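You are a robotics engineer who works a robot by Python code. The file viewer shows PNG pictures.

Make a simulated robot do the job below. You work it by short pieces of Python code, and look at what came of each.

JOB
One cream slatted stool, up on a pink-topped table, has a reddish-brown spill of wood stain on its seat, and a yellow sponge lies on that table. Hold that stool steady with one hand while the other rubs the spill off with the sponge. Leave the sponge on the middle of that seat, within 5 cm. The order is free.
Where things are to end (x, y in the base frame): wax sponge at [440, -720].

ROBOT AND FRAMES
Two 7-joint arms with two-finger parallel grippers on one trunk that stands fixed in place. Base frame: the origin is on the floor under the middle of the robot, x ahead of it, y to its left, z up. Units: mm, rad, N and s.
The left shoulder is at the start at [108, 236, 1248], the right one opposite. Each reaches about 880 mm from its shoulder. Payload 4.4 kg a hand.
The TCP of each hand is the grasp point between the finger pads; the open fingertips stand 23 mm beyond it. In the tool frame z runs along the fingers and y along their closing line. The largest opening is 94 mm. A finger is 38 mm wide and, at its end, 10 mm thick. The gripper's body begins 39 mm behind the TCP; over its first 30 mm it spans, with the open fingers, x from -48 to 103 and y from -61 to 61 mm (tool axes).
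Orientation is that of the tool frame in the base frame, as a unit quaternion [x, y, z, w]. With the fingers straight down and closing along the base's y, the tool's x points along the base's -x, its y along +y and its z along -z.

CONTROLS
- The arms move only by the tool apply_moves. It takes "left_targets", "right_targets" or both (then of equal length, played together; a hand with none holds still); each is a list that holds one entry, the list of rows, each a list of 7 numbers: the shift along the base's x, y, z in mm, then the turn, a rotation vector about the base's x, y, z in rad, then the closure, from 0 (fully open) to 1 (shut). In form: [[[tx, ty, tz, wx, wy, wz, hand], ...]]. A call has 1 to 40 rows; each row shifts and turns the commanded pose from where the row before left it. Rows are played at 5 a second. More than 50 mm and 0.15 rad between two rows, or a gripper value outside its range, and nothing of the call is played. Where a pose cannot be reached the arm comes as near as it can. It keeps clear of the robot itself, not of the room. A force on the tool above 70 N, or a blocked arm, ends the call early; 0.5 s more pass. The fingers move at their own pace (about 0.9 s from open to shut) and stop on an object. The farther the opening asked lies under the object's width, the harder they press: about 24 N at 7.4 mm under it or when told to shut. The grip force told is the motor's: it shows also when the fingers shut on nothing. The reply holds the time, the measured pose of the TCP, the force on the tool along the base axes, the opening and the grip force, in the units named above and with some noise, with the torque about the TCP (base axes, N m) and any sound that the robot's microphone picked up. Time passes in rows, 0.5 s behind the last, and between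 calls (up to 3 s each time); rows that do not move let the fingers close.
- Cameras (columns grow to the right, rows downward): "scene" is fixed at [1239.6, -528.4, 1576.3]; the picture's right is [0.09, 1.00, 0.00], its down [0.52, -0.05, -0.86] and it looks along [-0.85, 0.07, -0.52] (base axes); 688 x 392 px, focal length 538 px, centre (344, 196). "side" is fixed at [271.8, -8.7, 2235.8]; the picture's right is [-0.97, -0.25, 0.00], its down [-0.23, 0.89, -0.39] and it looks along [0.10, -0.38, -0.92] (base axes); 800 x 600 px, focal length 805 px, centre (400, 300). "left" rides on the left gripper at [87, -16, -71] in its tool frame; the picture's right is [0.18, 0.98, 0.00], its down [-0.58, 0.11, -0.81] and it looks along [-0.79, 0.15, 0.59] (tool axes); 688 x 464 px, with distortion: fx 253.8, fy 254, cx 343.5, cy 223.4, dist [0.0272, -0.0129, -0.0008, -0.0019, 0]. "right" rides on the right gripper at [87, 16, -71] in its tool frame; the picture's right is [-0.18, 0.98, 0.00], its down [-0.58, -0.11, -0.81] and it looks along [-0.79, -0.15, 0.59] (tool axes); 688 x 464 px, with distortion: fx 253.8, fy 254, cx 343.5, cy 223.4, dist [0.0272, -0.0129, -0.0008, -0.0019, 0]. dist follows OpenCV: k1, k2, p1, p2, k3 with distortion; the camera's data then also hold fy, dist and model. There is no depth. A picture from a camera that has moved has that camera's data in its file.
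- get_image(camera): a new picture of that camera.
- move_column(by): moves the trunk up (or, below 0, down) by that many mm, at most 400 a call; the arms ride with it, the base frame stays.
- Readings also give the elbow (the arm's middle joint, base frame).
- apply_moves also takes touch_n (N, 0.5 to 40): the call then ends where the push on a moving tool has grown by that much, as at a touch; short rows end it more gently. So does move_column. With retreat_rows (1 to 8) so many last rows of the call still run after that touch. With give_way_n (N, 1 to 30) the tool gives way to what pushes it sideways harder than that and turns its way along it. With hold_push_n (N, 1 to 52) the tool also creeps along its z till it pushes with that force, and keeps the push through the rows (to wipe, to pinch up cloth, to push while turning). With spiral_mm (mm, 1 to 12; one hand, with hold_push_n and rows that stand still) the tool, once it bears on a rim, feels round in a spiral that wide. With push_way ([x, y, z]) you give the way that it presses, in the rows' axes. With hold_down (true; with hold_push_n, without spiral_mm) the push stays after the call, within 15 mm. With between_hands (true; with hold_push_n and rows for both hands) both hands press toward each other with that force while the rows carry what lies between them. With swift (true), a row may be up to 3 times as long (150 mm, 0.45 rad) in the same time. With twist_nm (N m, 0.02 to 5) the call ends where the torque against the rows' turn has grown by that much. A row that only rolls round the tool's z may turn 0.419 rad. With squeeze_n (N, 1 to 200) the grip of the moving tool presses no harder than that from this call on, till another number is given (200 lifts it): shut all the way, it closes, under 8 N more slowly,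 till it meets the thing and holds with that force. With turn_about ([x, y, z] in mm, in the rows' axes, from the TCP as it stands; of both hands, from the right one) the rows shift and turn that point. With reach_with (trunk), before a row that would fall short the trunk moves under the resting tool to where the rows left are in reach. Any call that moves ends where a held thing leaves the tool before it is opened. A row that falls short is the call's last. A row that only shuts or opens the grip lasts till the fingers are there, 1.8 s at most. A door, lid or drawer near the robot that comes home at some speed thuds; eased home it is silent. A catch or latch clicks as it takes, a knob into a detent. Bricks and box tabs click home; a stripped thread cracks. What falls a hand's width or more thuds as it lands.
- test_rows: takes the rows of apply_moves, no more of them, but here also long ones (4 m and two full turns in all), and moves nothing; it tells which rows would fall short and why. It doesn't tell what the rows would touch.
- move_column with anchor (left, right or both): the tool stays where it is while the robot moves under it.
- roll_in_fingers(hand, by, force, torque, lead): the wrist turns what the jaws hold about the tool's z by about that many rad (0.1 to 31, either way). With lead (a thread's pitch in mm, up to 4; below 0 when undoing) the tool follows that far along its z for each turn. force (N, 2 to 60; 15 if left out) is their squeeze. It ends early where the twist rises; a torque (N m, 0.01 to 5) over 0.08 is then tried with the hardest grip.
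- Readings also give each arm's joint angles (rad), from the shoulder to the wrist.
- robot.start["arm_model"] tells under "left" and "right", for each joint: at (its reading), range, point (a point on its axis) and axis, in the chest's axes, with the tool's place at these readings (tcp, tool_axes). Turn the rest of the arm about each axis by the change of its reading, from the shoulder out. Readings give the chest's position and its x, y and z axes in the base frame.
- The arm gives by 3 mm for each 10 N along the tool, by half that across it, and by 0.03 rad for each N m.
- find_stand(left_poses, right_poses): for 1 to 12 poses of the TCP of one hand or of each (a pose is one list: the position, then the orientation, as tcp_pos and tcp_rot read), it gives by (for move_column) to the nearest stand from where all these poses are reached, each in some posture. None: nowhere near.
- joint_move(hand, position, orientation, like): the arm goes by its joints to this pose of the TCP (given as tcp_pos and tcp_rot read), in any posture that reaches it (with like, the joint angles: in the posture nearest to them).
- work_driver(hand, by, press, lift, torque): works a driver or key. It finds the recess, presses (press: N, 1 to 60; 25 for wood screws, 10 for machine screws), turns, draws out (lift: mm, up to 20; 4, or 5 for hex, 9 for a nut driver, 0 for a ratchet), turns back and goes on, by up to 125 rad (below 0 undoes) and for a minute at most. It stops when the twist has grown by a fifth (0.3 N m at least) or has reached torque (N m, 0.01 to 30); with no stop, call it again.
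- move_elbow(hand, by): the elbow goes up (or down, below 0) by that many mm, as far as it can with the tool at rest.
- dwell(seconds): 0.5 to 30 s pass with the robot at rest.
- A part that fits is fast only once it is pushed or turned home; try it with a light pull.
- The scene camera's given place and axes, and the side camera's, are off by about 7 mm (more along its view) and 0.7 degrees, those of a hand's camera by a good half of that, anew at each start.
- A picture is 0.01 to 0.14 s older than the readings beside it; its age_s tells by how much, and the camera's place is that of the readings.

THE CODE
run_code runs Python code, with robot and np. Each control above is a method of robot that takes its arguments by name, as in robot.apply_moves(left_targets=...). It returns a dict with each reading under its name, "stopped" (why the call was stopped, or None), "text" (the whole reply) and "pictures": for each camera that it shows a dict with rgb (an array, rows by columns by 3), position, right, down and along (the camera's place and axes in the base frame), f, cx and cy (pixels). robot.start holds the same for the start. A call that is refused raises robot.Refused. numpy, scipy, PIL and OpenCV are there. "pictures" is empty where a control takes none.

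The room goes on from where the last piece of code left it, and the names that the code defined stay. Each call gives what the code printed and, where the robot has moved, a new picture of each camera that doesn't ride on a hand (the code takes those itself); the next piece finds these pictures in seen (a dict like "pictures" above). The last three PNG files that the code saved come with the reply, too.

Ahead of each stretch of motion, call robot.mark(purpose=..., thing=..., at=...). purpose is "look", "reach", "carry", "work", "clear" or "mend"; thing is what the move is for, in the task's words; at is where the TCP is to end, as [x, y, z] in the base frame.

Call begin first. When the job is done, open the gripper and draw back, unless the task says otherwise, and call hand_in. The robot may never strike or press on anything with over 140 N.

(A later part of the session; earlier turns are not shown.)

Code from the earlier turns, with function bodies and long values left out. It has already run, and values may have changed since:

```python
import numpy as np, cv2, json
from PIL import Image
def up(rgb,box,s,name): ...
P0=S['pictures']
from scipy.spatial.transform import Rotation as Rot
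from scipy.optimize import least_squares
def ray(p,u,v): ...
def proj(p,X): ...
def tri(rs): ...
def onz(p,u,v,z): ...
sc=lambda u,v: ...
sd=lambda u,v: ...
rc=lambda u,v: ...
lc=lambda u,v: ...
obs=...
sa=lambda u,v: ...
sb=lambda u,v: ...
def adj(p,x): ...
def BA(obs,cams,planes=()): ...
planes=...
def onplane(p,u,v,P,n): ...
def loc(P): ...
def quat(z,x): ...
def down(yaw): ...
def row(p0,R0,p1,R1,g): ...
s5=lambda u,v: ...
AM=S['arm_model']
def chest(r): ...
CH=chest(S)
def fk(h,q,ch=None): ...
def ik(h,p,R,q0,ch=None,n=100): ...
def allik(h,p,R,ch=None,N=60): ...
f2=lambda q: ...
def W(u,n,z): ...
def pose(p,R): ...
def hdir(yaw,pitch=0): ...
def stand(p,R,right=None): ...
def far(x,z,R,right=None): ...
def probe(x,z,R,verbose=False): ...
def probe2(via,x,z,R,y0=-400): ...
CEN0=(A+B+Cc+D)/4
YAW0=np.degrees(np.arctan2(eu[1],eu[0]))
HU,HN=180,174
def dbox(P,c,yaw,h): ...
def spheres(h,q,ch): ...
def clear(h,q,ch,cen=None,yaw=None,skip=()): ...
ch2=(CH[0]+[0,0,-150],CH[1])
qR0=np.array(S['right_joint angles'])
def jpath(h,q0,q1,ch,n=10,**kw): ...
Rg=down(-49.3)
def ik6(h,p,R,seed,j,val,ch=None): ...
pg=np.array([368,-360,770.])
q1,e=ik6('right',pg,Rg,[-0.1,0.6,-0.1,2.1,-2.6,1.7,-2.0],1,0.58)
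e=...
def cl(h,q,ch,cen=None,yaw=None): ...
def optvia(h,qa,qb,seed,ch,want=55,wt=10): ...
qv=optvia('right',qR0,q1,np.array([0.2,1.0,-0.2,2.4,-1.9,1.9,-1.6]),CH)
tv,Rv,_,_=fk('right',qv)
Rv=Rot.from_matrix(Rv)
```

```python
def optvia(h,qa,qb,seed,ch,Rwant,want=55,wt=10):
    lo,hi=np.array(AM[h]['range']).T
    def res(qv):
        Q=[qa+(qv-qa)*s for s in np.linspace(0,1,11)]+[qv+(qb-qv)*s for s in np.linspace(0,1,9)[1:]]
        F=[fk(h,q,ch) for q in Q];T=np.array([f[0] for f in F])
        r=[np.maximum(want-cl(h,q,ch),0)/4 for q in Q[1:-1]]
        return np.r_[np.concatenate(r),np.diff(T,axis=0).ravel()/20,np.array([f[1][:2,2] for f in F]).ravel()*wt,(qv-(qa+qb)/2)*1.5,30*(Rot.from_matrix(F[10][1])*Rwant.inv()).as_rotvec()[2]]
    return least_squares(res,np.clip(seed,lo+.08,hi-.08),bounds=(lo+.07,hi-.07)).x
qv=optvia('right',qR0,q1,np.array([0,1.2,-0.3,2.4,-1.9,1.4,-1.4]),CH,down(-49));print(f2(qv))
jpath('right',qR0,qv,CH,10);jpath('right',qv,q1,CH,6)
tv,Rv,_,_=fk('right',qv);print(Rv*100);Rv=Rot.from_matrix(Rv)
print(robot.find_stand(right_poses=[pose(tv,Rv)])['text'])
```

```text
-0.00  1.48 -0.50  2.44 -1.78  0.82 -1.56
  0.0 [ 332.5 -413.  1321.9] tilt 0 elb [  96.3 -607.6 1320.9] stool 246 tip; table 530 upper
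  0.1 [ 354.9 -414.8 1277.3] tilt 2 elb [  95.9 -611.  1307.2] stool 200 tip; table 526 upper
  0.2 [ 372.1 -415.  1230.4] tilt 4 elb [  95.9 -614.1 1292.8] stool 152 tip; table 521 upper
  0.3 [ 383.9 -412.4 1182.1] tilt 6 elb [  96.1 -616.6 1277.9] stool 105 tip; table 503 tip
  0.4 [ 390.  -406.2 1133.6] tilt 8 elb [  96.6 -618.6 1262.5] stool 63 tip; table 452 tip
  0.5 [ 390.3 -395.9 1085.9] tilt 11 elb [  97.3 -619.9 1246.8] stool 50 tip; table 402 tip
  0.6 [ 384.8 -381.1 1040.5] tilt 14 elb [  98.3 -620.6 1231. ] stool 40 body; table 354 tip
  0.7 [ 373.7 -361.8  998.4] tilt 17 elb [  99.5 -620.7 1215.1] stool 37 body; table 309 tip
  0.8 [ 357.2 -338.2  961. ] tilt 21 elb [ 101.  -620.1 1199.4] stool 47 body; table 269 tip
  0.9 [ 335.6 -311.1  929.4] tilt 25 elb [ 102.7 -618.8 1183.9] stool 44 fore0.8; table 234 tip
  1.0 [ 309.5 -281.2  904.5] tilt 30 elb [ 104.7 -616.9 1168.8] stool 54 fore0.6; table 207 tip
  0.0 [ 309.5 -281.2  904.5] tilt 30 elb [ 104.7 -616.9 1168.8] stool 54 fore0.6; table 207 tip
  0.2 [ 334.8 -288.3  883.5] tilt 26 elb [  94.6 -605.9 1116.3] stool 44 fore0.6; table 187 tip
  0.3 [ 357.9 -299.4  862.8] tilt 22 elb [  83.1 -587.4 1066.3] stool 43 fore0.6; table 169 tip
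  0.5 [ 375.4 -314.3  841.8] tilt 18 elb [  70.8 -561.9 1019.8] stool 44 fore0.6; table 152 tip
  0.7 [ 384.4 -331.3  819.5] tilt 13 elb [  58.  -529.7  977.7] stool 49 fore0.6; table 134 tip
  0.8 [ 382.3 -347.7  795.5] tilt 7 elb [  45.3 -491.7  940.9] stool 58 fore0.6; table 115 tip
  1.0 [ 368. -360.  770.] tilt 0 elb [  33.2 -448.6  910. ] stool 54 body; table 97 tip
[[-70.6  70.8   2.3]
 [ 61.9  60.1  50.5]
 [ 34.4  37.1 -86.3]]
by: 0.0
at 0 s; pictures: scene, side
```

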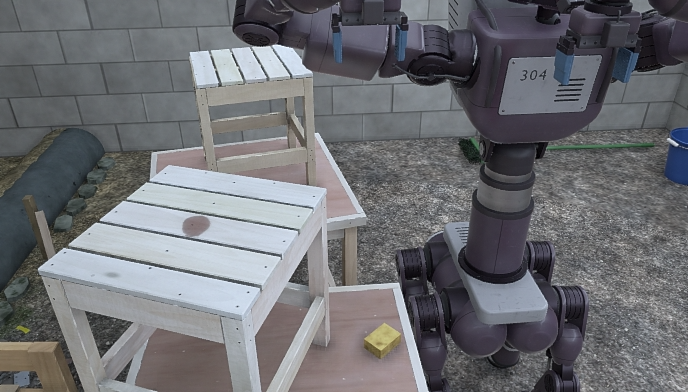

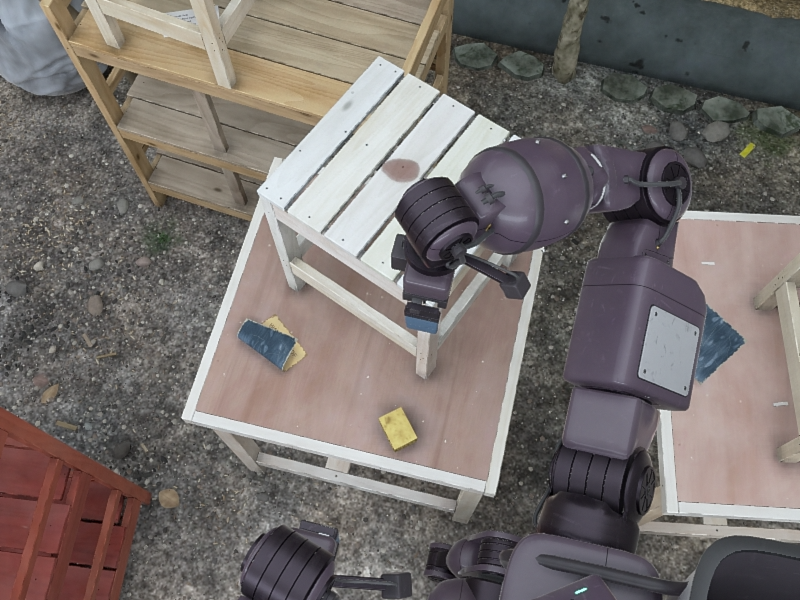

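```python
def show(r,hs=('left','right')):
    print('t',r.get('clock'),'stopped:',r['stopped'],'chest',r.get('chest position'))
    for h in hs:
        print(' ',h,r[h+'_tcp_pos'],r[h+'_tcp_rot'],'F',r[h+'_wrist_force'],'M',r[h+'_moment'],'gap',r[h+'_finger_gap'],'grip',r[h+'_grip_force'],'\n    q',f2(r[h+'_joint angles']),'elb',r[h+'_elbow'])
fl=lambda v:[float(x) for x in v]
def jm(h,p,R,q): return robot.joint_move(hand=h,position=fl(p),orientation=fl(R.as_quat()),like=fl(q))
def snap(h,name,s=2):
    p=robot.get_image(camera=h)['pictures'][h];im=Image.fromarray(p['rgb']);im.resize((im.width*s,im.height*s),Image.BICUBIC).save(name);return p
robot.mark(purpose='reach',thing='yellow sponge',at=[372,-374,681])
r=jm('right',tv,Rv,qv);show(r,['right'])
qa=np.array(r['right_joint angles'])
if r['stopped'] is None and min(cl('right',qa+(q1-qa)*s,chest(r)).min() for s in np.linspace(0,1,12))>30:
    r=jm('right',pg,Rg,q1);show(r,['right'])
print(r['text'])
R1=snap('right','r1.png')
```

```text
t 4.2 stopped: None chest [65.2, -0.7, 1224.4]
  right [309.9, -281.1, 904.3] [0.373, 0.89, 0.248, -0.089] F [0.1, 0.1, 0.2] M [-0.01, 0.03, 0.01] gap 94.1 grip 0.1 
    q -0.02  1.48 -0.49  2.44 -1.78  0.82 -1.56 elb [102.0, -616.3, 1169.6]
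t 7.0 stopped: None chest [64.8, -0.7, 1224.4]
  right [368.4, -359.7, 770.9] [0.415, 0.91, 0.002, 0.0] F [0.5, -0.2, -0.1] M [0.01, 0.02, -0.02] gap 94.1 grip 0.0 
    q -0.10  0.66 -0.14  2.07 -2.54  1.66 -1.91 elb [39.4, -470.3, 925.8]
clock: 7.0
left_tcp_pos: [387.0, -39.6, 1289.4]
left_tcp_rot: [0.0, 1.0, 0.0, 0.0]
left_wrist_force: [-0.2, -0.9, 0.6]
left_moment: [0.0, 0.01, 0.0]
left_finger_gap: 94.0
left_grip_force: 0.1
left_joint angles: [1.963, 0.665, -1.012, 2.009, -1.112, 1.731, -1.285]
left_elbow: [454.0, 293.6, 1382.7]
right_tcp_pos: [368.4, -359.7, 770.9]
right_tcp_rot: [0.415, 0.91, 0.002, 0.0]
right_wrist_force: [0.5, -0.2, -0.1]
right_moment: [0.01, 0.02, -0.02]
right_finger_gap: 94.1
right_grip_force: 0.0
right_joint angles: [-0.099, 0.656, -0.14, 2.068, -2.541, 1.663, -1.911]
right_elbow: [39.4, -470.3, 925.8]
trunk travel left (down, up): [-234.0, 155.0]
chest position: [64.8, -0.7, 1224.4]
chest axes: [[0.9911, 0.0, -0.1334], [0.0, 1.0, 0.0], [0.1334, 0.0, 0.9911]]
at 7 s; pictures: scene, side, r1.png
```

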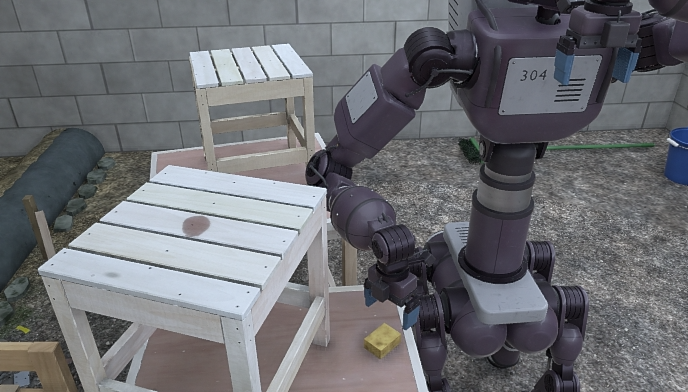

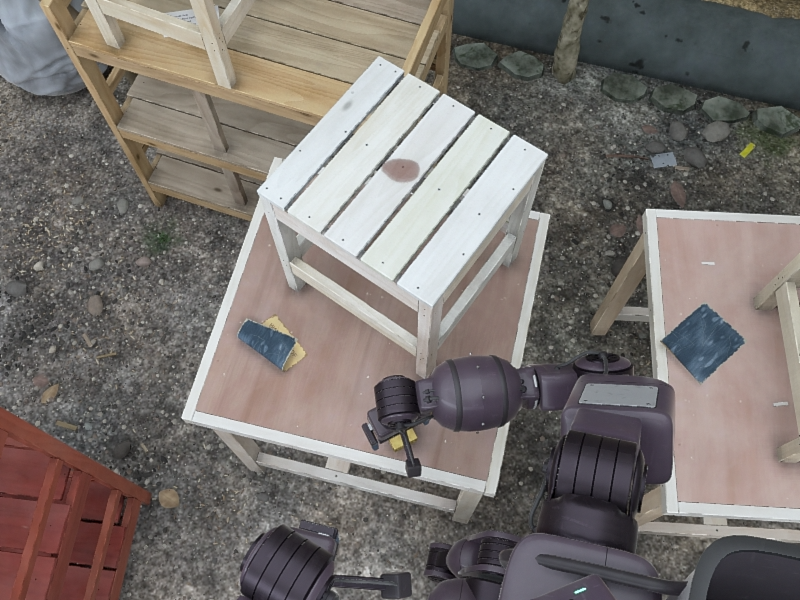

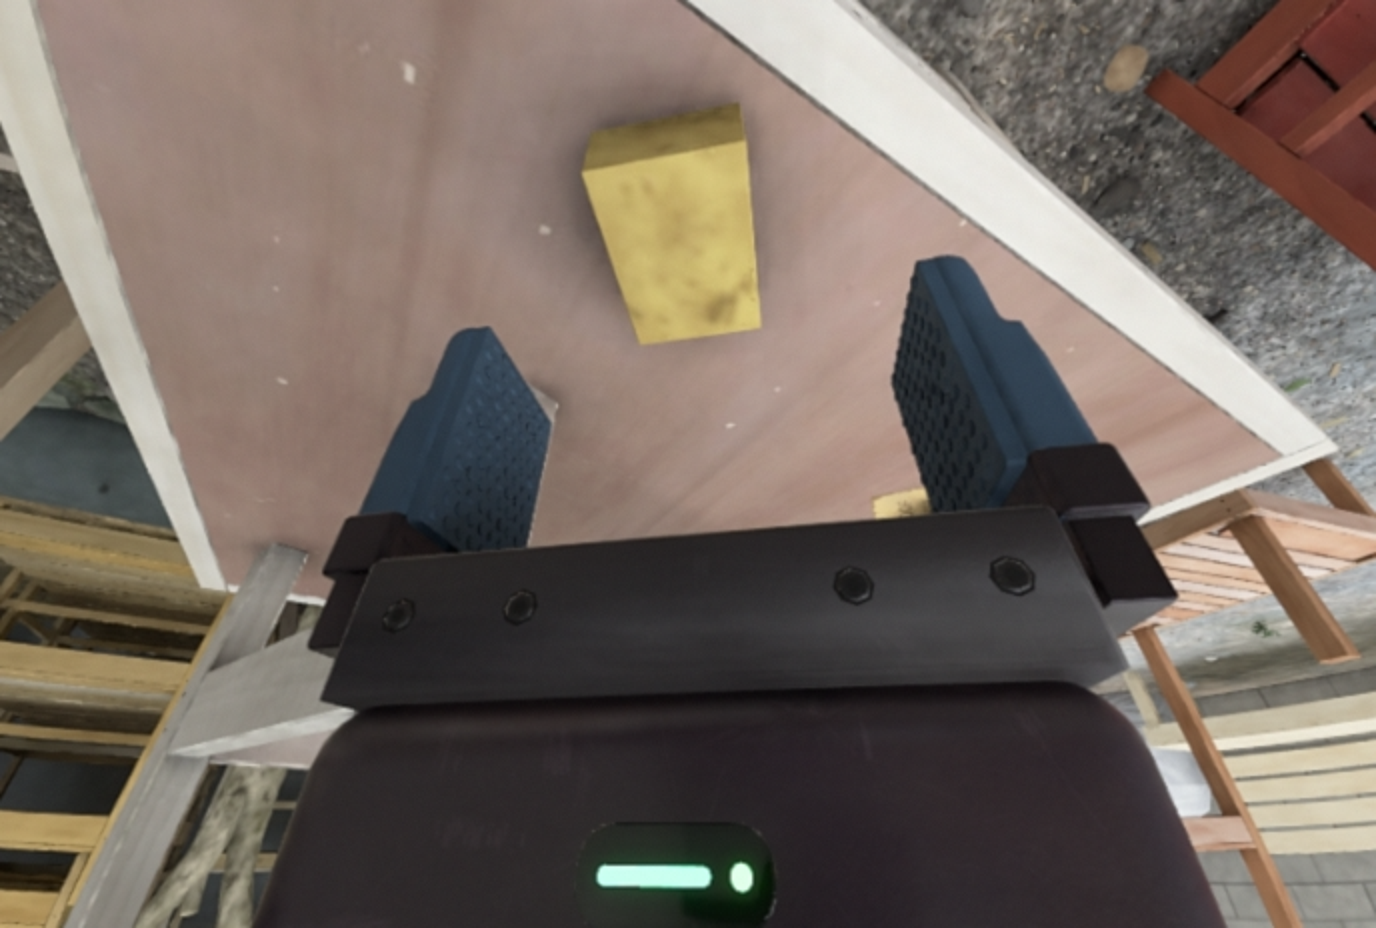

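```python
def adj(p,x):
    q=dict(p);M=np.c_[p['right'],p['down'],p['along']]
    q['position']=p['position']+M@x[:3];M2=M@Rot.from_rotvec(x[3:6]).as_matrix()
    q['right'],q['down'],q['along']=M2.T
    return q
CN=['scene','side','right','left']
def BA(obs,cams,planes=()):
    names=list(obs)
    X0=np.array([tri([ray(cams[c],u,v) for c,u,v in obs[k]])[0] for k in names])
    def getC(x): return {c:adj(cams[c],x[6*CN.index(c.split('_')[0]):][:6]) for c in cams}
    def res(x):
        C=getC(x);X=x[24:].reshape(-1,3);r=[]
        for i,c in enumerate(CN):
            s=1 if i<2 else .55
            r+=list(x[6*i:6*i+3]/(np.array([4,4,7])*s))+list(x[6*i+3:6*i+6]/(0.007*s))
        for k,Xi in zip(names,X):
            for c,u,v in obs[k]: r+=list((proj(C[c],Xi)[0]-[u,v])/0.5)
        for pl in planes:
            z=np.array([X[names.index(k),2] for k in pl]); r+=list((z-z.mean())/0.7)
        return np.array(r)
    s=least_squares(res,np.r_[np.zeros(24),X0.ravel()],loss='soft_l1',f_scale=2,x_scale='jac')
    return getC(s.x),dict(zip(names,s.x[24:].reshape(-1,3))),{c:s.x[6*i:6*i+6] for i,c in enumerate(CN)}
r1=lambda u,v:('right_1',u/2-.5,v/2-.5)
for k,uv in dict(sp3=(583,171),sp4=(746,140),sp1=(761,327),sp2=(640,344),sp4b=(739,103),speck1=(545,230),speck2=(408,71),speck3=(730,425),tabcorner2=(1334,445)).items(): obs[k].append(r1(*uv))
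obs['speck4']=obs['speck4'][1:]+[r1(777,389)]
cams=dict(P0);cams['right_1']=R1
C,X,dx=BA(obs,cams,planes)
for c in dx: print(c,dx[c][:3],np.degrees(dx[c][3:]))
for k in X: print(k,X[k],[float(np.round(np.linalg.norm(proj(C[c],X[k])[0]-[u,v]),1)) for c,u,v in obs[k]])
SIDE1=seen['side'];SCENE1=seen['scene']
up(SIDE1['rgb'],(240,40,570,390),4,'a.png')
```

```text
scene [-2.6  0.3  6.9] [ 0.3 -0.3  0.3]
side [2.7 2.8 5.9] [-0.1 -0.   0.7]
right [-3.4  0.6 -2.2] [ 0.2  0.  -0.2]
left [-0.   0.6  0.7] [-0.1  0.  -0. ]
D [ 542.3 -946.3 1055.1] [0.1, 0.1]
C [ 672.8 -625.7 1052.5] [0.1, 0.4, 0.4]
B [ 339.8 -491.3 1054.1] [0.1, 0.1]
stain_nail [ 445.2 -727.7 1057.2] [0.3, 0.2, 0.1]
n1 [ 657.8 -633.7 1057.2] [0.2, 0.2]
n2 [ 629.5 -620.7 1056.8] [0.1, 0.1]
n3 [ 572.9 -597.9 1056.7] [0.1, 0.2, 0.3]
n4 [ 508.  -570.5 1056.8] [0.1, 0.1, 0.2]
n5 [ 434.5 -545.7 1056.5] [0.1, 0.3, 0.4]
n6 [ 369.1 -516.1 1056.7] [0.2, 0.1]
m1 [ 535.2 -927.9 1057.1] [0.4, 0.4, 1.1]
m2 [ 505.8 -918.7 1056.9] [0.1, 0.2, 0.2]
m3 [ 455.  -897.1 1056.6] [0.1, 0.3, 0.3]
m4 [ 388.6 -870.3 1056.7] [0.4, 0.1, 0.2]
m5 [ 315.3 -839.5 1056.6] [0.2, 0.1, 0.2]
c2 [ 516.3 -756.7 1056.9] [0.2, 0.1, 0.1]
c4 [ 376.2 -699.6 1056.8] [0.1, 0.1]
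c5 [ 301.3 -669.3 1056.9] [0.1, 0.0]
c6 [ 311.3 -591.  1056.9] [0.1, 0.0]
sp1 [ 412.5 -386.   685.3] [0.1, 0.0, 0.0]
sp2 [ 374.8 -418.3  685.3] [0.1, 0.1, 0.0]
sp3 [ 330.  -365.4  685.4] [0.2, 0.5, 0.2]
sp4 [ 367.3 -333.3  685.5] [0.0, 0.5, 0.1]
tabcorner [ 158.8 -300.2  653.6] [0.0, 0.0]
tabcorner2 [ 797.2 -300.7  654.5] [0.3, 0.3, 0.1, 0.1]
foot [ 342.8 -500.6  634.8] [0.1, 0.0]
sp4b [ 366.7 -333.4  660.5] [0.3, 0.2, 0.0]
speck1 [ 327.3 -407.7  657.5] [0.1, 0.2, 0.1]
speck2 [ 275.6 -378.7  657.6] [0.2, 0.3, 0.1]
speck3 [ 457.2 -471.   657.5] [0.1, 0.1, 0.1, 0.1]
speck4 [ 462.  -433.4  657.3] [0.0, 0.2, 0.1]
at 7 s; pictures: a.png
```

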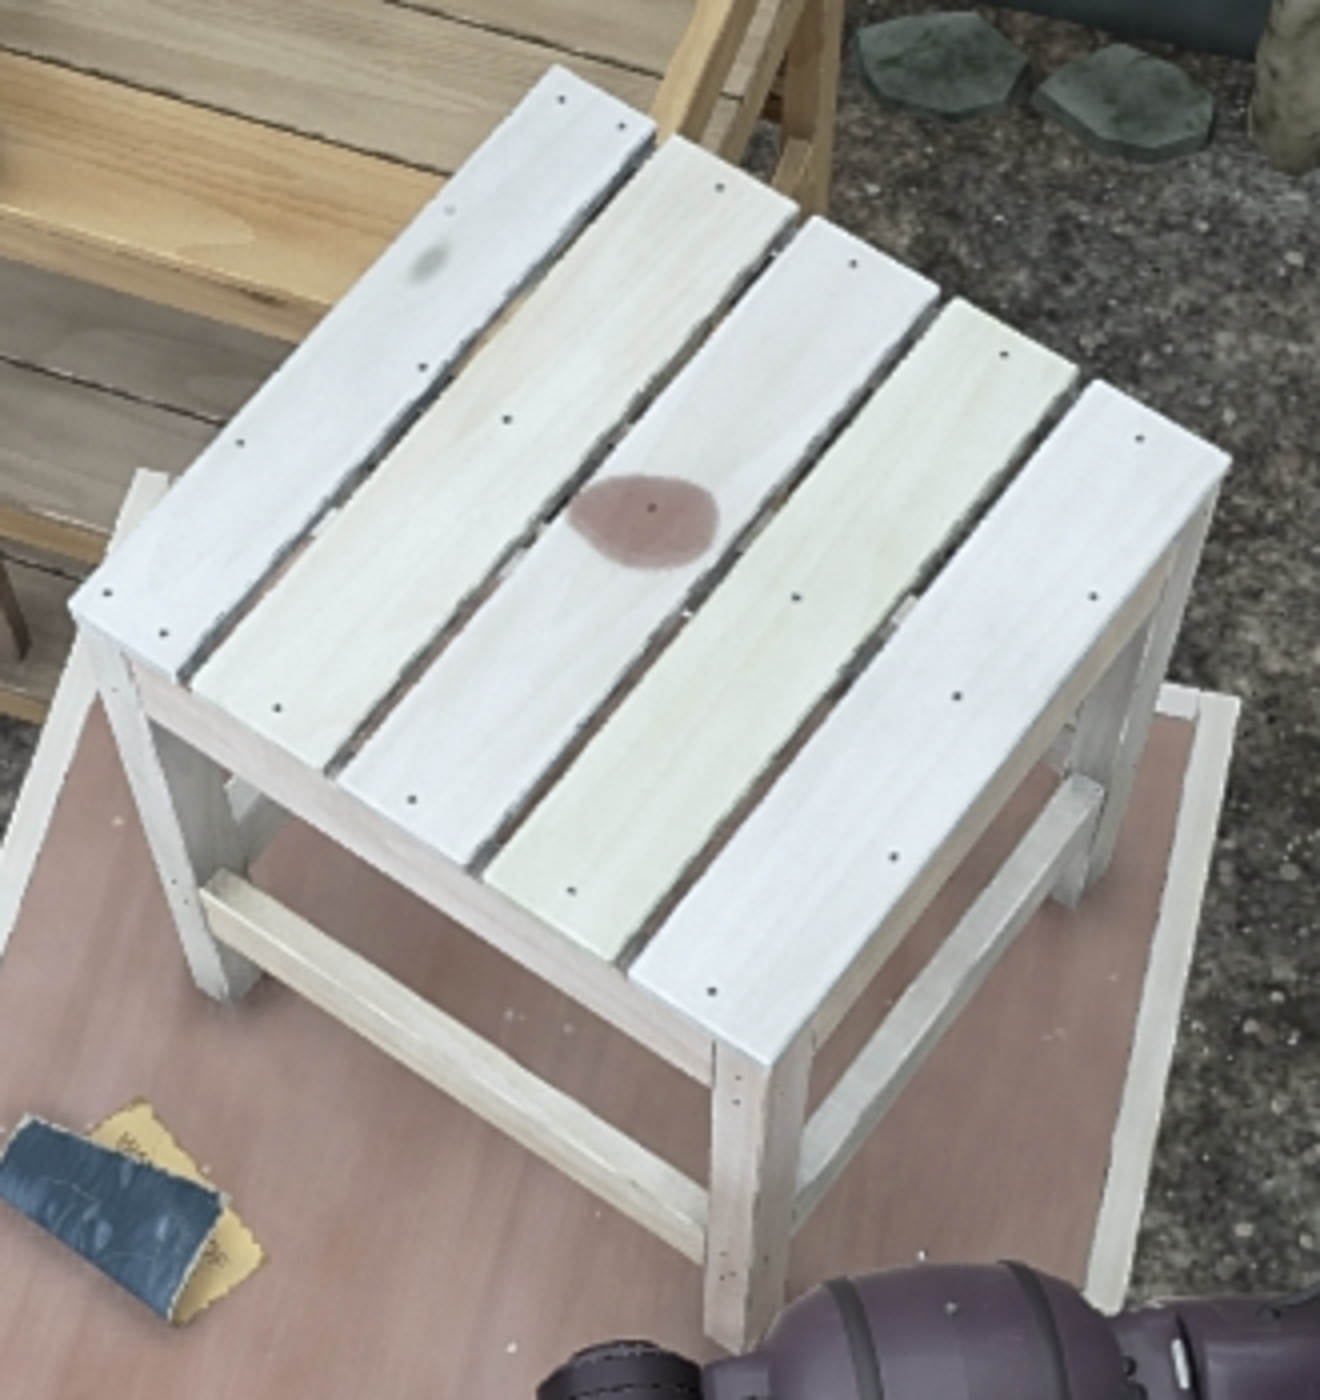

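```python
last=r
def cur(h): return np.array(last[h+'_tcp_pos'],float),Rot.from_quat(last[h+'_tcp_rot'])
def seg(p0,R0,p1,R1,g0,g1=None,n=None,step=40,ease=False):
    p0=np.array(p0,float);p1=np.array(p1,float);g1=g0 if g1 is None else g1
    w=(R1*R0.inv()).as_rotvec()
    n=n or int(max(1,np.ceil(np.linalg.norm(p1-p0)/step),np.ceil(np.linalg.norm(w)/0.13)))
    s=np.linspace(0,1,n+1)
    if ease: s=0.5-0.5*np.cos(np.pi*s)
    return [fl(np.r_[(p1-p0)*d,w*d,g0+(g1-g0)*e]) for d,e in zip(np.diff(s),s[1:])]
p,R=cur('right')
for y in(-47,47):
    for x in(19,-19):
        P=p+R.apply([x,y,23]);print(x,y,proj(R1,P)[0]*2+1,proj(C['right_1'],P)[0]*2+1)
Rg=down(-49.5);pS=np.array([371.1,-375.5,689.5])
rows=seg(p,R,pS,Rg,0,0.15,n=5,ease=True)
t=robot.test_rows(right_targets=[rows])['text'];print(t)
if 'would fall short' not in t:
    last=robot.apply_moves(right_targets=[rows]);show(last,['right'])
    R2=snap('right','r2.png')
```

```text
19 -47 [477.9 317.7] [496.8 319.1]
-19 -47 [545.5 420.2] [559.1 420. ]
19 47 [902.1 250. ] [914. 254.]
-19 47 [880.2 378.3] [889.6 379.6]
every row is in reach
t 8.4 stopped: None chest [64.8, -0.7, 1224.6]
  right [370.8, -376.4, 688.8] [0.42, 0.908, -0.004, 0.001] F [-0.2, -0.2, -0.3] M [0.02, -0.02, 0.01] gap 80.7 grip 0.0 
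    q -0.09  0.61 -0.20  1.83 -2.61  1.46 -1.99 elb [36.6, -456.3, 914.9]
at 8 s; pictures: scene, side, r2.png
```

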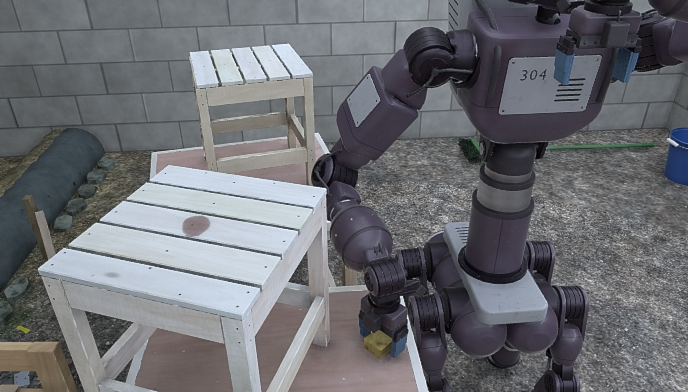

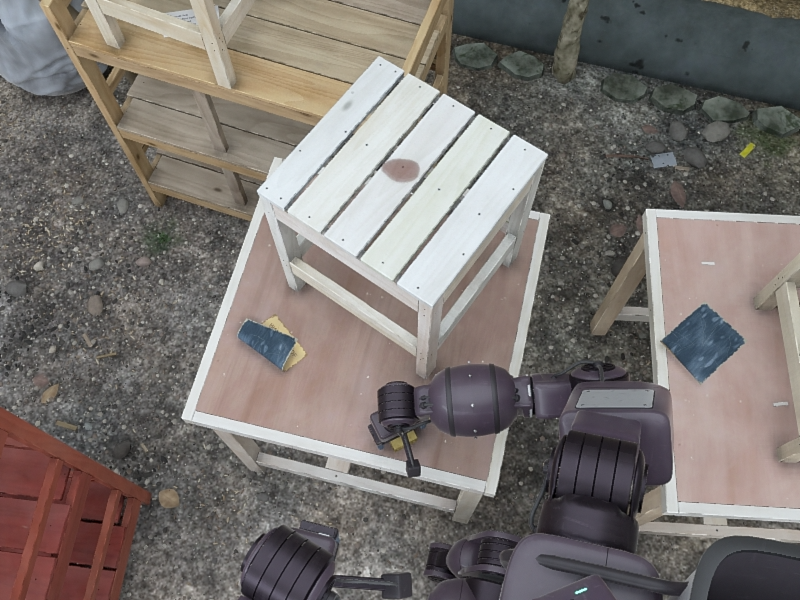

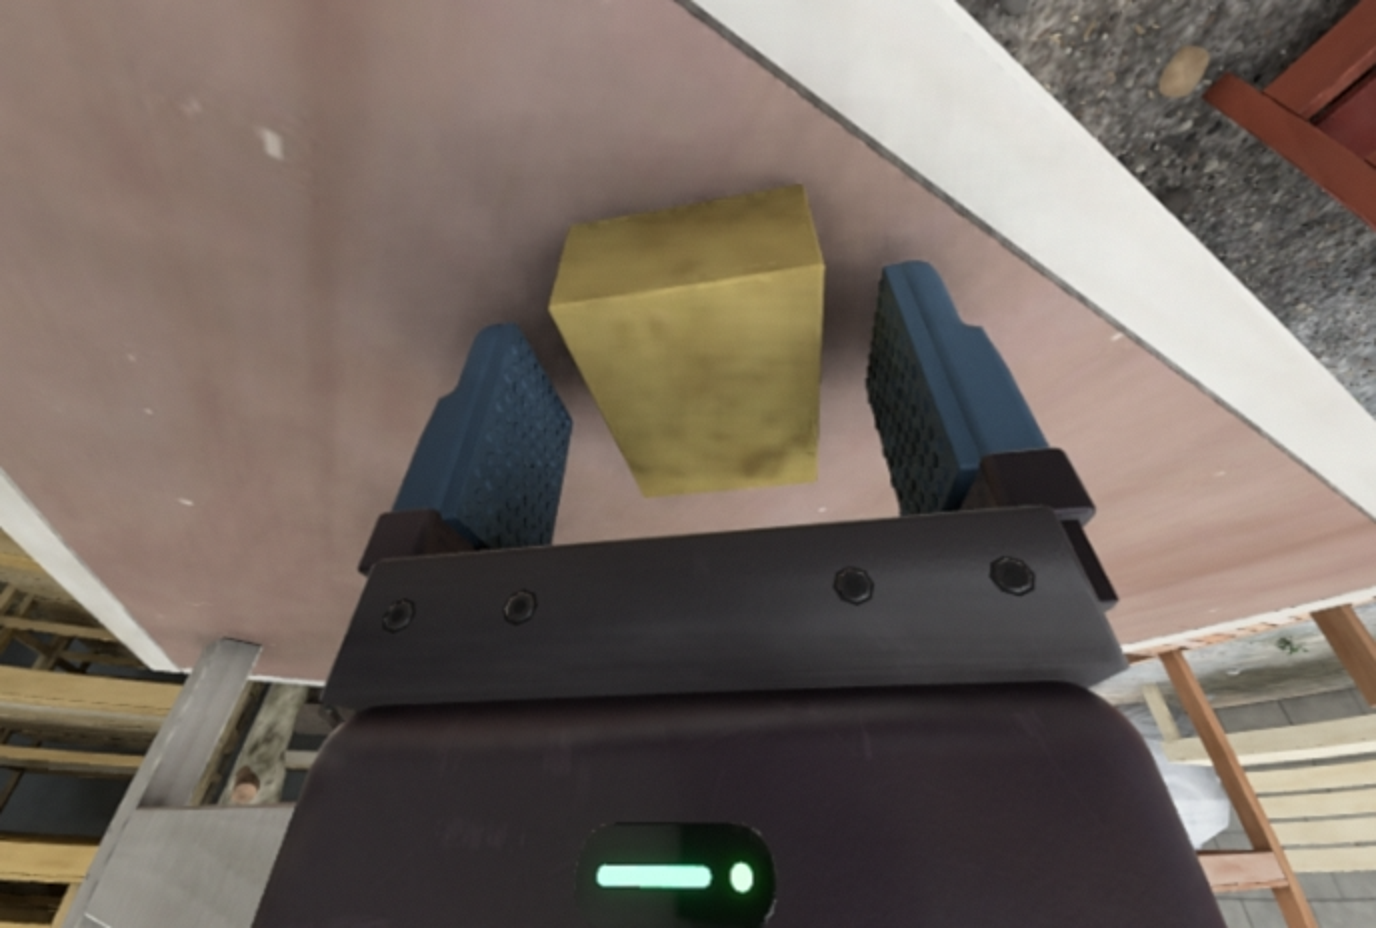

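```python
r2=lambda u,v:('right_2',u/2-.5,v/2-.5)
for k,uv in dict(sp3=(550,307),sp4=(824,265),sp1=(816,481),sp2=(644,496),sp4b=(803,184),speck2=(272,145),speck4=(821,510)).items(): obs[k].append(r2(*uv))
s4=lambda u,v:('side',240+u/4,40+v/4)
for k,uv in dict(n6=(712,991),c4=(796,597),c5=(957,696),c6=(894,857),B=(768,1064)).items(): obs[k].append(s4(*uv))
obs['A']=[sc(446,75),s4(1231,457)]
obs.pop('foot')
cams['right_2']=R2
C,X,dx=BA(obs,cams,planes)
for k in ['A','B','C','D','stain_nail','sp1','sp2','sp3','sp4','sp4b','speck2']: print(k,X[k],[float(np.round(np.linalg.norm(proj(C[c],X[k])[0]-[u,v]),1)) for c,u,v in obs[k]])
ZS=X['stain_nail'][2];ZT=X['speck2'][2]
A,B,Cc,D=[onz(C['side'],*s4(*uv)[1:],ZS) for uv in((1231,457),(768,1064),(68,605),(556,65))]
CEN0=(A+B+Cc+D)/4;eu=(Cc-B+D-A);eu/=np.linalg.norm(eu); en=np.array([-eu[1],eu[0],0]);YAW0=np.degrees(np.arctan2(eu[1],eu[0]))
print(A,B,Cc,D,CEN0,YAW0,loc(A),loc(Cc),loc(D))
print('table',[onz(C['side'],*s4(*uv)[1:],ZT) for uv in((138,468),(1240,698))])
print('feet',[loc(onz(C['side'],*s4(*uv)[1:],ZT)) for uv in((705,1332),(744,1355),(782,1310),(1075,908),(1105,865),(222,1002))])
```

```text
A [ 210.5 -813.2 1055.3] [0.2, 0.2]
B [ 340.4 -492.3 1053.7] [0.1, 0.2, 0.4]
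C [ 673.4 -627.  1052.3] [0.1, 0.4, 0.4]
D [ 542.8 -948.  1055.4] [0.0, 0.1]
stain_nail [ 445.6 -729.1 1057.1] [0.3, 0.3, 0.2]
sp1 [ 412.8 -387.5  684. ] [0.2, 0.2, 0.4, 0.3]
sp2 [ 375.  -419.9  683.9] [0.2, 0.1, 0.4, 0.3]
sp3 [ 330.  -366.7  684.1] [0.1, 0.4, 0.6, 0.2]
sp4 [ 367.7 -334.5  684.2] [0.1, 0.6, 0.2, 0.1]
sp4b [ 367.1 -334.4  658. ] [0.3, 0.4, 0.7, 0.4]
speck2 [ 275.5 -380.1  656.6] [0.2, 0.4, 0.4, 0.3]
[ 210.6 -811.6 1057.1] [ 340.8 -491.  1057.1] [ 672.7 -625.4 1057.1] [ 543.  -946.7 1057.1] [ 441.8 -718.7 1057.1] -22.086276881138435 [  -0.1 -346.  1057.1] [ 358.1    0.2 1057.1] [ 358.7 -346.3 1057.1]
table [array([ 798.9, -931.9,  656.6]), array([ 159.5, -931.5,  656.6])]
feet [array([ 25.9,  -3.1, 656.6]), array([  2.7,  -4.7, 656.6]), array([  0.7, -35.7, 656.6]), array([   2.2, -314.6,  656.6]), array([   2.9, -345.8,  656.6]), array([341.7,  -2.9, 656.6])]
at 8 s; pictures: none, as the robot has not moved
```

```python
def cl(h,q,ch,cen=None,yaw=None):
    cen=CEN0 if cen is None else cen;yaw=YAW0 if yaw is None else yaw
    o=spheres(h,q,ch);P=np.array([x[1] for x in o]);r=np.array([x[2] for x in o])
    return dbox(P,np.array([cen[0],cen[1],857]),yaw,np.array([179,173,200.]))-r
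pA=W(33,-408,1200);RA=down(-25);print(pA)
for q in allik('right',pA,RA,N=50):
    if q[5]>0 and q[4]<0: print(f2(q),fk('right',q)[2][3])
print('stain, trunk low')
for q in allik('right',[435,-685,1089],down(-32),ch2,N=50):
    if q[5]>0 and q[4]<0: print(f2(q),fk('right',q,ch2)[2][3])
```

```text
[ 218.  -881.5 1200. ]
 1.83  2.22 -1.86  0.99 -1.33  1.64  2.68 [  26.4 -593.5 1331.3]
 0.82  2.19 -1.46  1.00 -0.74  1.39  2.54 [  62.2 -573.7 1401.1]
 0.61  2.20 -1.38  1.00 -0.61  1.35  2.49 [  75.  -569.  1411.5]
-0.03  2.26 -1.18  0.98 -0.15  1.28  2.29 [ 127.9 -553.7 1432.3]
stain, trunk low
 2.72  2.06 -2.39  1.45 -1.46  1.80 -2.73 [ 107.8 -604.3 1167.7]
 1.92  2.01 -1.71  1.48 -1.32  1.70 -2.75 [ 103.  -598.6 1198.2]
 1.00  2.04 -0.92  1.46 -1.17  1.61 -2.78 [ 102.5 -588.4 1225.6]
 0.91  2.05 -0.84  1.46 -1.15  1.59 -2.79 [ 102.9 -586.4 1229.8]
 0.87  2.05 -0.81  1.46 -1.14  1.59 -2.79 [ 103.  -585.7 1231.4]
 0.61  2.09 -0.63  1.44 -1.07  1.54 -2.82 [ 104.9 -577.3 1247.8]
-0.19  2.57 -0.58  1.40 -0.28  1.17  3.00 [ 187.4 -466.5 1357.1]
-0.19  2.57 -0.58  1.40 -0.28  1.17  3.00 [ 187.4 -466.5 1357.1]
-0.19  2.57 -0.58  1.40 -0.28  1.17  3.00 [ 187.4 -466.5 1357.1]
-0.19  2.57 -0.58  1.40 -0.28  1.17  3.00 [ 187.4 -466.5 1357.1]
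-0.19  2.57 -0.58  1.40 -0.28  1.17  3.00 [ 187.4 -466.5 1357.1]
-0.19  2.57 -0.58  1.40 -0.28  1.17  3.00 [ 187.4 -466.5 1357.1]
 0.10  1.63  0.47  1.42 -1.58  2.01 -2.70 [ 127.2 -617.5 1105.5]
-0.49  1.80  0.80  1.38 -1.36  1.78 -2.73 [ 106.4 -606.7 1171.4]
-1.12  1.84  1.33  1.36 -1.30  1.71 -2.75 [ 103.3 -599.5 1195.2]
at 8 s; pictures: none, as the robot has not moved
```

```python
RA=down(-90+YAW0-2);pA=W(36,-346-35-20,1212);print(pA)
qA,e=ik6('right',pA,RA,[0.3,2.1,-0.9,1.0,-0.8,1.4,-2.1],0,0.0);print(f2(qA),e,fk('right',qA)[2][3])
for s in([-0.5,1.7,-0.2,1.0,-1.3,1.7,-2.1],[-0.3,2.0,-0.5,1.0,-0.8,1.4,-2.1],[-0.8,1.8,0.4,1.0,-0.8,1.4,-2.1],[0.5,2.1,-1.3,1.0,-0.8,1.4,-2.1]):
    q,e=ik6('right',pA,RA,s,0,s[0]);print(f2(q),round(e,3),fk('right',q)[2][3])
qpg=np.array([-0.10,0.64,-0.14,2.07,-2.55,1.67,-1.92])
qv2=optvia('right',qv,qA,np.array([0,1.6,0.3,2.3,-1.3,1.7,-1.6]),CH,down(-70));print(f2(qv2))
jpath('right',qv,qv2,CH,8);jpath('right',qv2,qA,CH,8)
qw=optvia('right',qpg,qA,np.array([0.1,1.2,0.2,2.4,-1.6,1.9,-1.4]),CH,down(-70),wt=6);print(f2(qw))
jpath('right',qpg,qw,CH,8);jpath('right',qw,qA,CH,12)
```

```text
[ 223.4 -876.1 1212. ]
 0.00  2.28 -1.17  0.99 -0.18  1.29 -2.42 5.020394866657823e-14 [ 126.3 -549.3 1438.9]
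-0.50  1.50  1.14  0.98 -1.90  2.00 -2.00 0.0 [  34.8 -618.1 1238.8]
-0.30  2.32 -1.14  0.98  0.10  1.29 -2.55 0.0 [ 161.4 -541.1 1439.8]
-0.80  1.55  1.18  0.97 -1.65  1.86 -1.97 0.0 [  19.3 -612.9 1276.5]
 0.50  2.22 -1.30  1.00 -0.56  1.36 -2.24 0.0 [  81.  -563.3 1421.6]
 0.99  2.37 -0.78  2.44 -1.15  1.19 -1.40
  0.0 [ 309.5 -281.2  904.5] tilt 30 elb [ 104.7 -616.9 1168.8] stool 50 fore0.6; table 207 tip
  0.1 [ 328.3 -301.7  929.5] tilt 25 elb [ 127.5 -618.9 1210.8] stool 48 fore0.6; table 236 tip
  0.2 [ 345.5 -323.2  959.5] tilt 19 elb [ 140.1 -616.2 1255. ] stool 63 fore0.8; table 270 tip
  0.4 [ 359.7 -344.6  994.2] tilt 13 elb [ 142.2 -609.4 1299.3] stool 51 body; table 310 tip
  0.5 [ 369.6 -365.  1033.1] tilt 8 elb [ 133.6 -599.2 1341.3] stool 46 body; table 352 tip
  0.6 [ 374.1 -383.8 1074.9] tilt 4 elb [ 115.1 -586.2 1378.7] stool 58 tip; table 397 tip
  0.8 [ 372.2 -400.4 1118.1] tilt 5 elb [  87.6 -571.  1409.5] stool 58 tip; table 441 tip
  0.9 [ 363.5 -414.5 1160.9] tilt 7 elb [  52.8 -554.1 1431.9] stool 90 tip; table 482 tip
  1.0 [ 348.1 -425.7 1201.5] tilt 10 elb [  12.5 -536.  1444.7] stool 130 tip; table 520 tip
  0.0 [ 348.1 -425.7 1201.5] tilt 10 elb [  12.5 -536.  1444.7] stool 130 tip; table 520 tip
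  0.1 [ 360.  -475.1 1189.8] tilt 2 elb [  28.6 -535.9 1450.7] stool 114 tip; table 515 tip
  0.2 [ 363.8 -529.9 1176. ] tilt 6 elb [  44.8 -536.3 1454.5] stool 96 tip; table 499 tip
  0.4 [ 358.2 -588.8 1163.1] tilt 10 elb [  60.6 -537.3 1456.2] stool 79 tip; table 483 tip
  0.5 [ 343.2 -650.3 1154.1] tilt 13 elb [  75.8 -538.8 1455.9] stool 68 tip; table 472 tip
  0.6 [ 319.5 -712.2 1152. ] tilt 13 elb [  90.2 -540.8 1453.8] stool 66 tip; table 470 tip
  0.8 [ 289.2 -772.2 1159.9] tilt 11 elb [ 103.5 -543.3 1450.1] stool 76 tip; table 479 tip
  0.9 [ 255.7 -827.7 1179.6] tilt 6 elb [ 115.6 -546.2 1445.1] stool 100 tip; table 502 tip
  1.0 [ 223.4 -876.1 1212. ] tilt 0 elb [ 126.3 -549.3 1438.9] stool 140 tip; table 539 tip
 0.43  2.46 -0.46  2.44 -0.85  0.69 -1.57
  0.0 [ 367.4 -356.1  768.5] tilt 1 elb [  37.8 -465.8  921.2] stool 58 body; table 95 tip
  0.1 [ 397.9 -368.9  817.2] tilt 6 elb [  71.3 -527.5  974. ] stool 23 fore0.6; table 138 tip
  0.2 [ 415.7 -375.5  868.6] tilt 9 elb [ 101.2 -574.6 1041.2] stool -8 fore0.6; table 186 tip
  0.4 [ 422.3 -378.2  920.7] tilt 11 elb [ 124.2 -605.  1119.2] stool -10 fore0.6; table 237 tip
  0.5 [ 420.1 -378.6  972.2] tilt 12 elb [ 137.3 -617.5 1203.6] stool 41 fore0.6; table 287 tip
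  0.6 [ 412.3 -377.  1022.3] tilt 12 elb [ 139.  -611.6 1289.3] stool 52 body; table 337 tip
  0.8 [ 401.5 -373.6 1070.5] tilt 13 elb [ 128.5 -588.1 1370.9] stool 62 body; table 385 tip
  0.9 [ 390.3 -368.5 1116. ] tilt 13 elb [ 106.6 -548.2 1443.6] stool 86 tip; table 430 tip
  1.0 [ 380.3 -362.9 1158.7] tilt 15 elb [  75.2 -494.4 1502.8] stool 115 tip; table 471 tip
  0.0 [ 380.3 -362.9 1158.7] tilt 15 elb [  75.2 -494.4 1502.8] stool 115 tip; table 471 tip
  0.1 [ 396.8 -407.3 1156.2] tilt 14 elb [  82.4 -499.3 1498.6] stool 86 tip; table 470 tip
  0.2 [ 406.7 -454.6 1152.3] tilt 12 elb [  89.1 -504.3 1494.1] stool 66 tip; table 467 tip
  0.2 [ 409.8 -503.6 1147.9] tilt 11 elb [  95.3 -509.1 1489.3] stool 61 tip; table 465 tip
  0.3 [ 406.3 -553.3 1143.9] tilt 10 elb [ 100.9 -514.  1484.2] stool 59 tip; table 463 tip
  0.4 [ 396.7 -602.8 1141.1] tilt 10 elb [ 106.  -518.8 1478.9] stool 58 tip; table 461 tip
  0.5 [ 381.3 -651.  1140.3] tilt 9 elb [ 110.5 -523.4 1473.4] stool 59 tip; table 462 tip
  0.6 [ 361.1 -697.3 1142.5] tilt 8 elb [ 114.5 -528.1 1467.8] stool 62 tip; table 466 tip
  0.7 [ 337.  -740.8 1148.1] tilt 7 elb [ 117.9 -532.6 1462.1] stool 69 tip; table 472 tip
  0.8 [ 309.9 -780.9 1157.6] tilt 6 elb [ 120.8 -536.9 1456.3] stool 79 tip; table 483 tip
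  0.8 [ 281.1 -817.1 1171.4] tilt 4 elb [ 123.1 -541.2 1450.4] stool 93 tip; table 497 tip
  0.9 [ 251.8 -849.  1189.6] tilt 2 elb [ 124.9 -545.3 1444.6] stool 114 tip; table 516 tip
  1.0 [ 223.4 -876.1 1212. ] tilt 0 elb [ 126.3 -549.3 1438.9] stool 140 tip; table 539 tip
at 8 s; pictures: none, as the robot has not moved
```

```python
robot.mark(purpose='reach',thing='yellow sponge',at=fl(pS))
last=robot.apply_moves(right_targets=[[[0,0,0,0,0,0,1]]]);show(last,['right'])
if 40<last['right_finger_gap']<55:
    robot.mark(purpose='carry',thing='yellow sponge',at=fl(pA-[0,0,150]))
    last=robot.apply_moves(right_targets=[seg(pS,Rg,[362,-356,765],Rg,1,n=4,ease=True)]);show(last,['right'])
R3=snap('right','r3.png')
qpg=np.array(last['right_joint angles'])
qA,e=ik6('right',pA,RA,[0.8,2.19,-1.46,1.0,-0.74,1.39,-2.17],0,0.8)
qv2=optvia('right',qv,qA,qv2,CH,down(-70));qv1=optvia('right',qpg,qv2,qv,CH,down(-55))
print(f2(qv1),'|',f2(qv2),'|',f2(qA))
jpath('right',qpg,qv1,CH,8);jpath('right',qv1,qv2,CH,8);jpath('right',qv2,qA,CH,6)
```

```text
t 11.3 stopped: None chest [64.7, -0.6, 1224.6]
  right [371.4, -375.8, 689.7] [0.419, 0.908, -0.003, 0.002] F [0.1, 0.4, 4.6] M [-0.01, -0.01, 0.01] gap 17.6 grip 20.9 
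    q -0.09  0.62 -0.20  1.84 -2.61  1.46 -1.98 elb [36.6, -456.3, 914.9]
-0.10  1.13 -0.38  2.44 -2.19  1.43 -1.29 |  1.15  2.29 -0.92  2.44 -1.18  1.33 -1.37 |  0.80  2.21 -1.41  1.01 -0.75  1.41 -2.17
  0.0 [ 371.4 -376.   689.3] tilt 1 elb [  39.7 -457.   914.6] stool 41 body; table 16 tip
  0.1 [ 374.4 -370.5  714. ] tilt 2 elb [  41.8 -475.9  928.3] stool 45 body; table 39 tip
  0.2 [ 373.7 -362.9  737.9] tilt 4 elb [  44.3 -494.   943. ] stool 50 body; table 61 tip
  0.4 [ 369.3 -353.5  760.7] tilt 5 elb [  46.9 -511.1  958.9] stool 53 fore0.6; table 83 tip
  0.5 [ 361.1 -343.1  782.4] tilt 6 elb [  49.9 -527.2  975.7] stool 55 fore0.6; table 103 tip
  0.6 [ 349.4 -332.   803. ] tilt 7 elb [  53.1 -542.1  993.5] stool 59 fore0.6; table 123 tip
  0.8 [ 334.3 -320.8  822.7] tilt 8 elb [  56.5 -555.9 1012.2] stool 64 fore0.6; table 142 tip
  0.9 [ 315.9 -309.9  841.5] tilt 8 elb [  60.2 -568.5 1031.7] stool 70 fore0.6; table 161 tip
  1.0 [ 294.5 -299.7  859.7] tilt 10 elb [  64.  -579.9 1051.9] stool 77 fore0.6; table 180 tip
  0.0 [ 294.5 -299.7  859.7] tilt 10 elb [  64.  -579.9 1051.9] stool 77 fore0.6; table 180 tip
  0.1 [ 318.  -312.2  888.5] tilt 7 elb [ 111.3 -599.2 1097.5] stool 43 fore0.6; table 211 tip
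  0.2 [ 338.4 -329.4  922.3] tilt 4 elb [ 145.2 -610.3 1151.9] stool 32 fore0.6; table 247 tip
  0.4 [ 355.  -349.2  961.5] tilt 4 elb [ 163.3 -613.9 1210.9] stool 53 fore0.6; table 285 tip
  0.5 [ 366.3 -369.8 1005.5] tilt 6 elb [ 164.1 -611.1 1269.8] stool 49 body; table 327 tip
  0.6 [ 371.1 -389.1 1052.7] tilt 8 elb [ 148.1 -603.  1324. ] stool 48 tip; table 372 tip
  0.8 [ 368.2 -405.9 1101.2] tilt 8 elb [ 116.6 -590.8 1368.7] stool 48 tip; table 421 tip
  0.9 [ 357.6 -419.2 1148.2] tilt 8 elb [  72.7 -575.3 1400.3] stool 85 tip; table 470 tip
  1.0 [ 340.  -428.5 1191.3] tilt 6 elb [  20.2 -557.6 1415.7] stool 126 tip; table 515 tip
  0.0 [ 340.  -428.5 1191.3] tilt 6 elb [  20.2 -557.6 1415.7] stool 126 tip; table 515 tip
  0.2 [ 364.8 -497.5 1191.5] tilt 1 elb [  28.6 -559.7 1415.6] stool 116 tip; table 518 tip
  0.3 [ 372.3 -575.6 1186.6] tilt 4 elb [  36.4 -561.9 1414.8] stool 108 tip; table 511 tip
  0.5 [ 360.5 -657.8 1181.3] tilt 6 elb [  43.6 -564.2 1413.3] stool 101 tip; table 505 tip
  0.7 [ 329.7 -738.6 1180.6] tilt 6 elb [  50.2 -566.4 1411.3] stool 100 tip; table 504 tip
  0.8 [ 282.4 -813.  1189.5] tilt 4 elb [  56.1 -568.7 1408.8] stool 110 tip; table 514 tip
  1.0 [ 223.4 -876.1 1212. ] tilt 0 elb [  61.3 -570.9 1406. ] stool 140 tip; table 539 tip
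at 11 s; pictures: scene, side, r3.png
```

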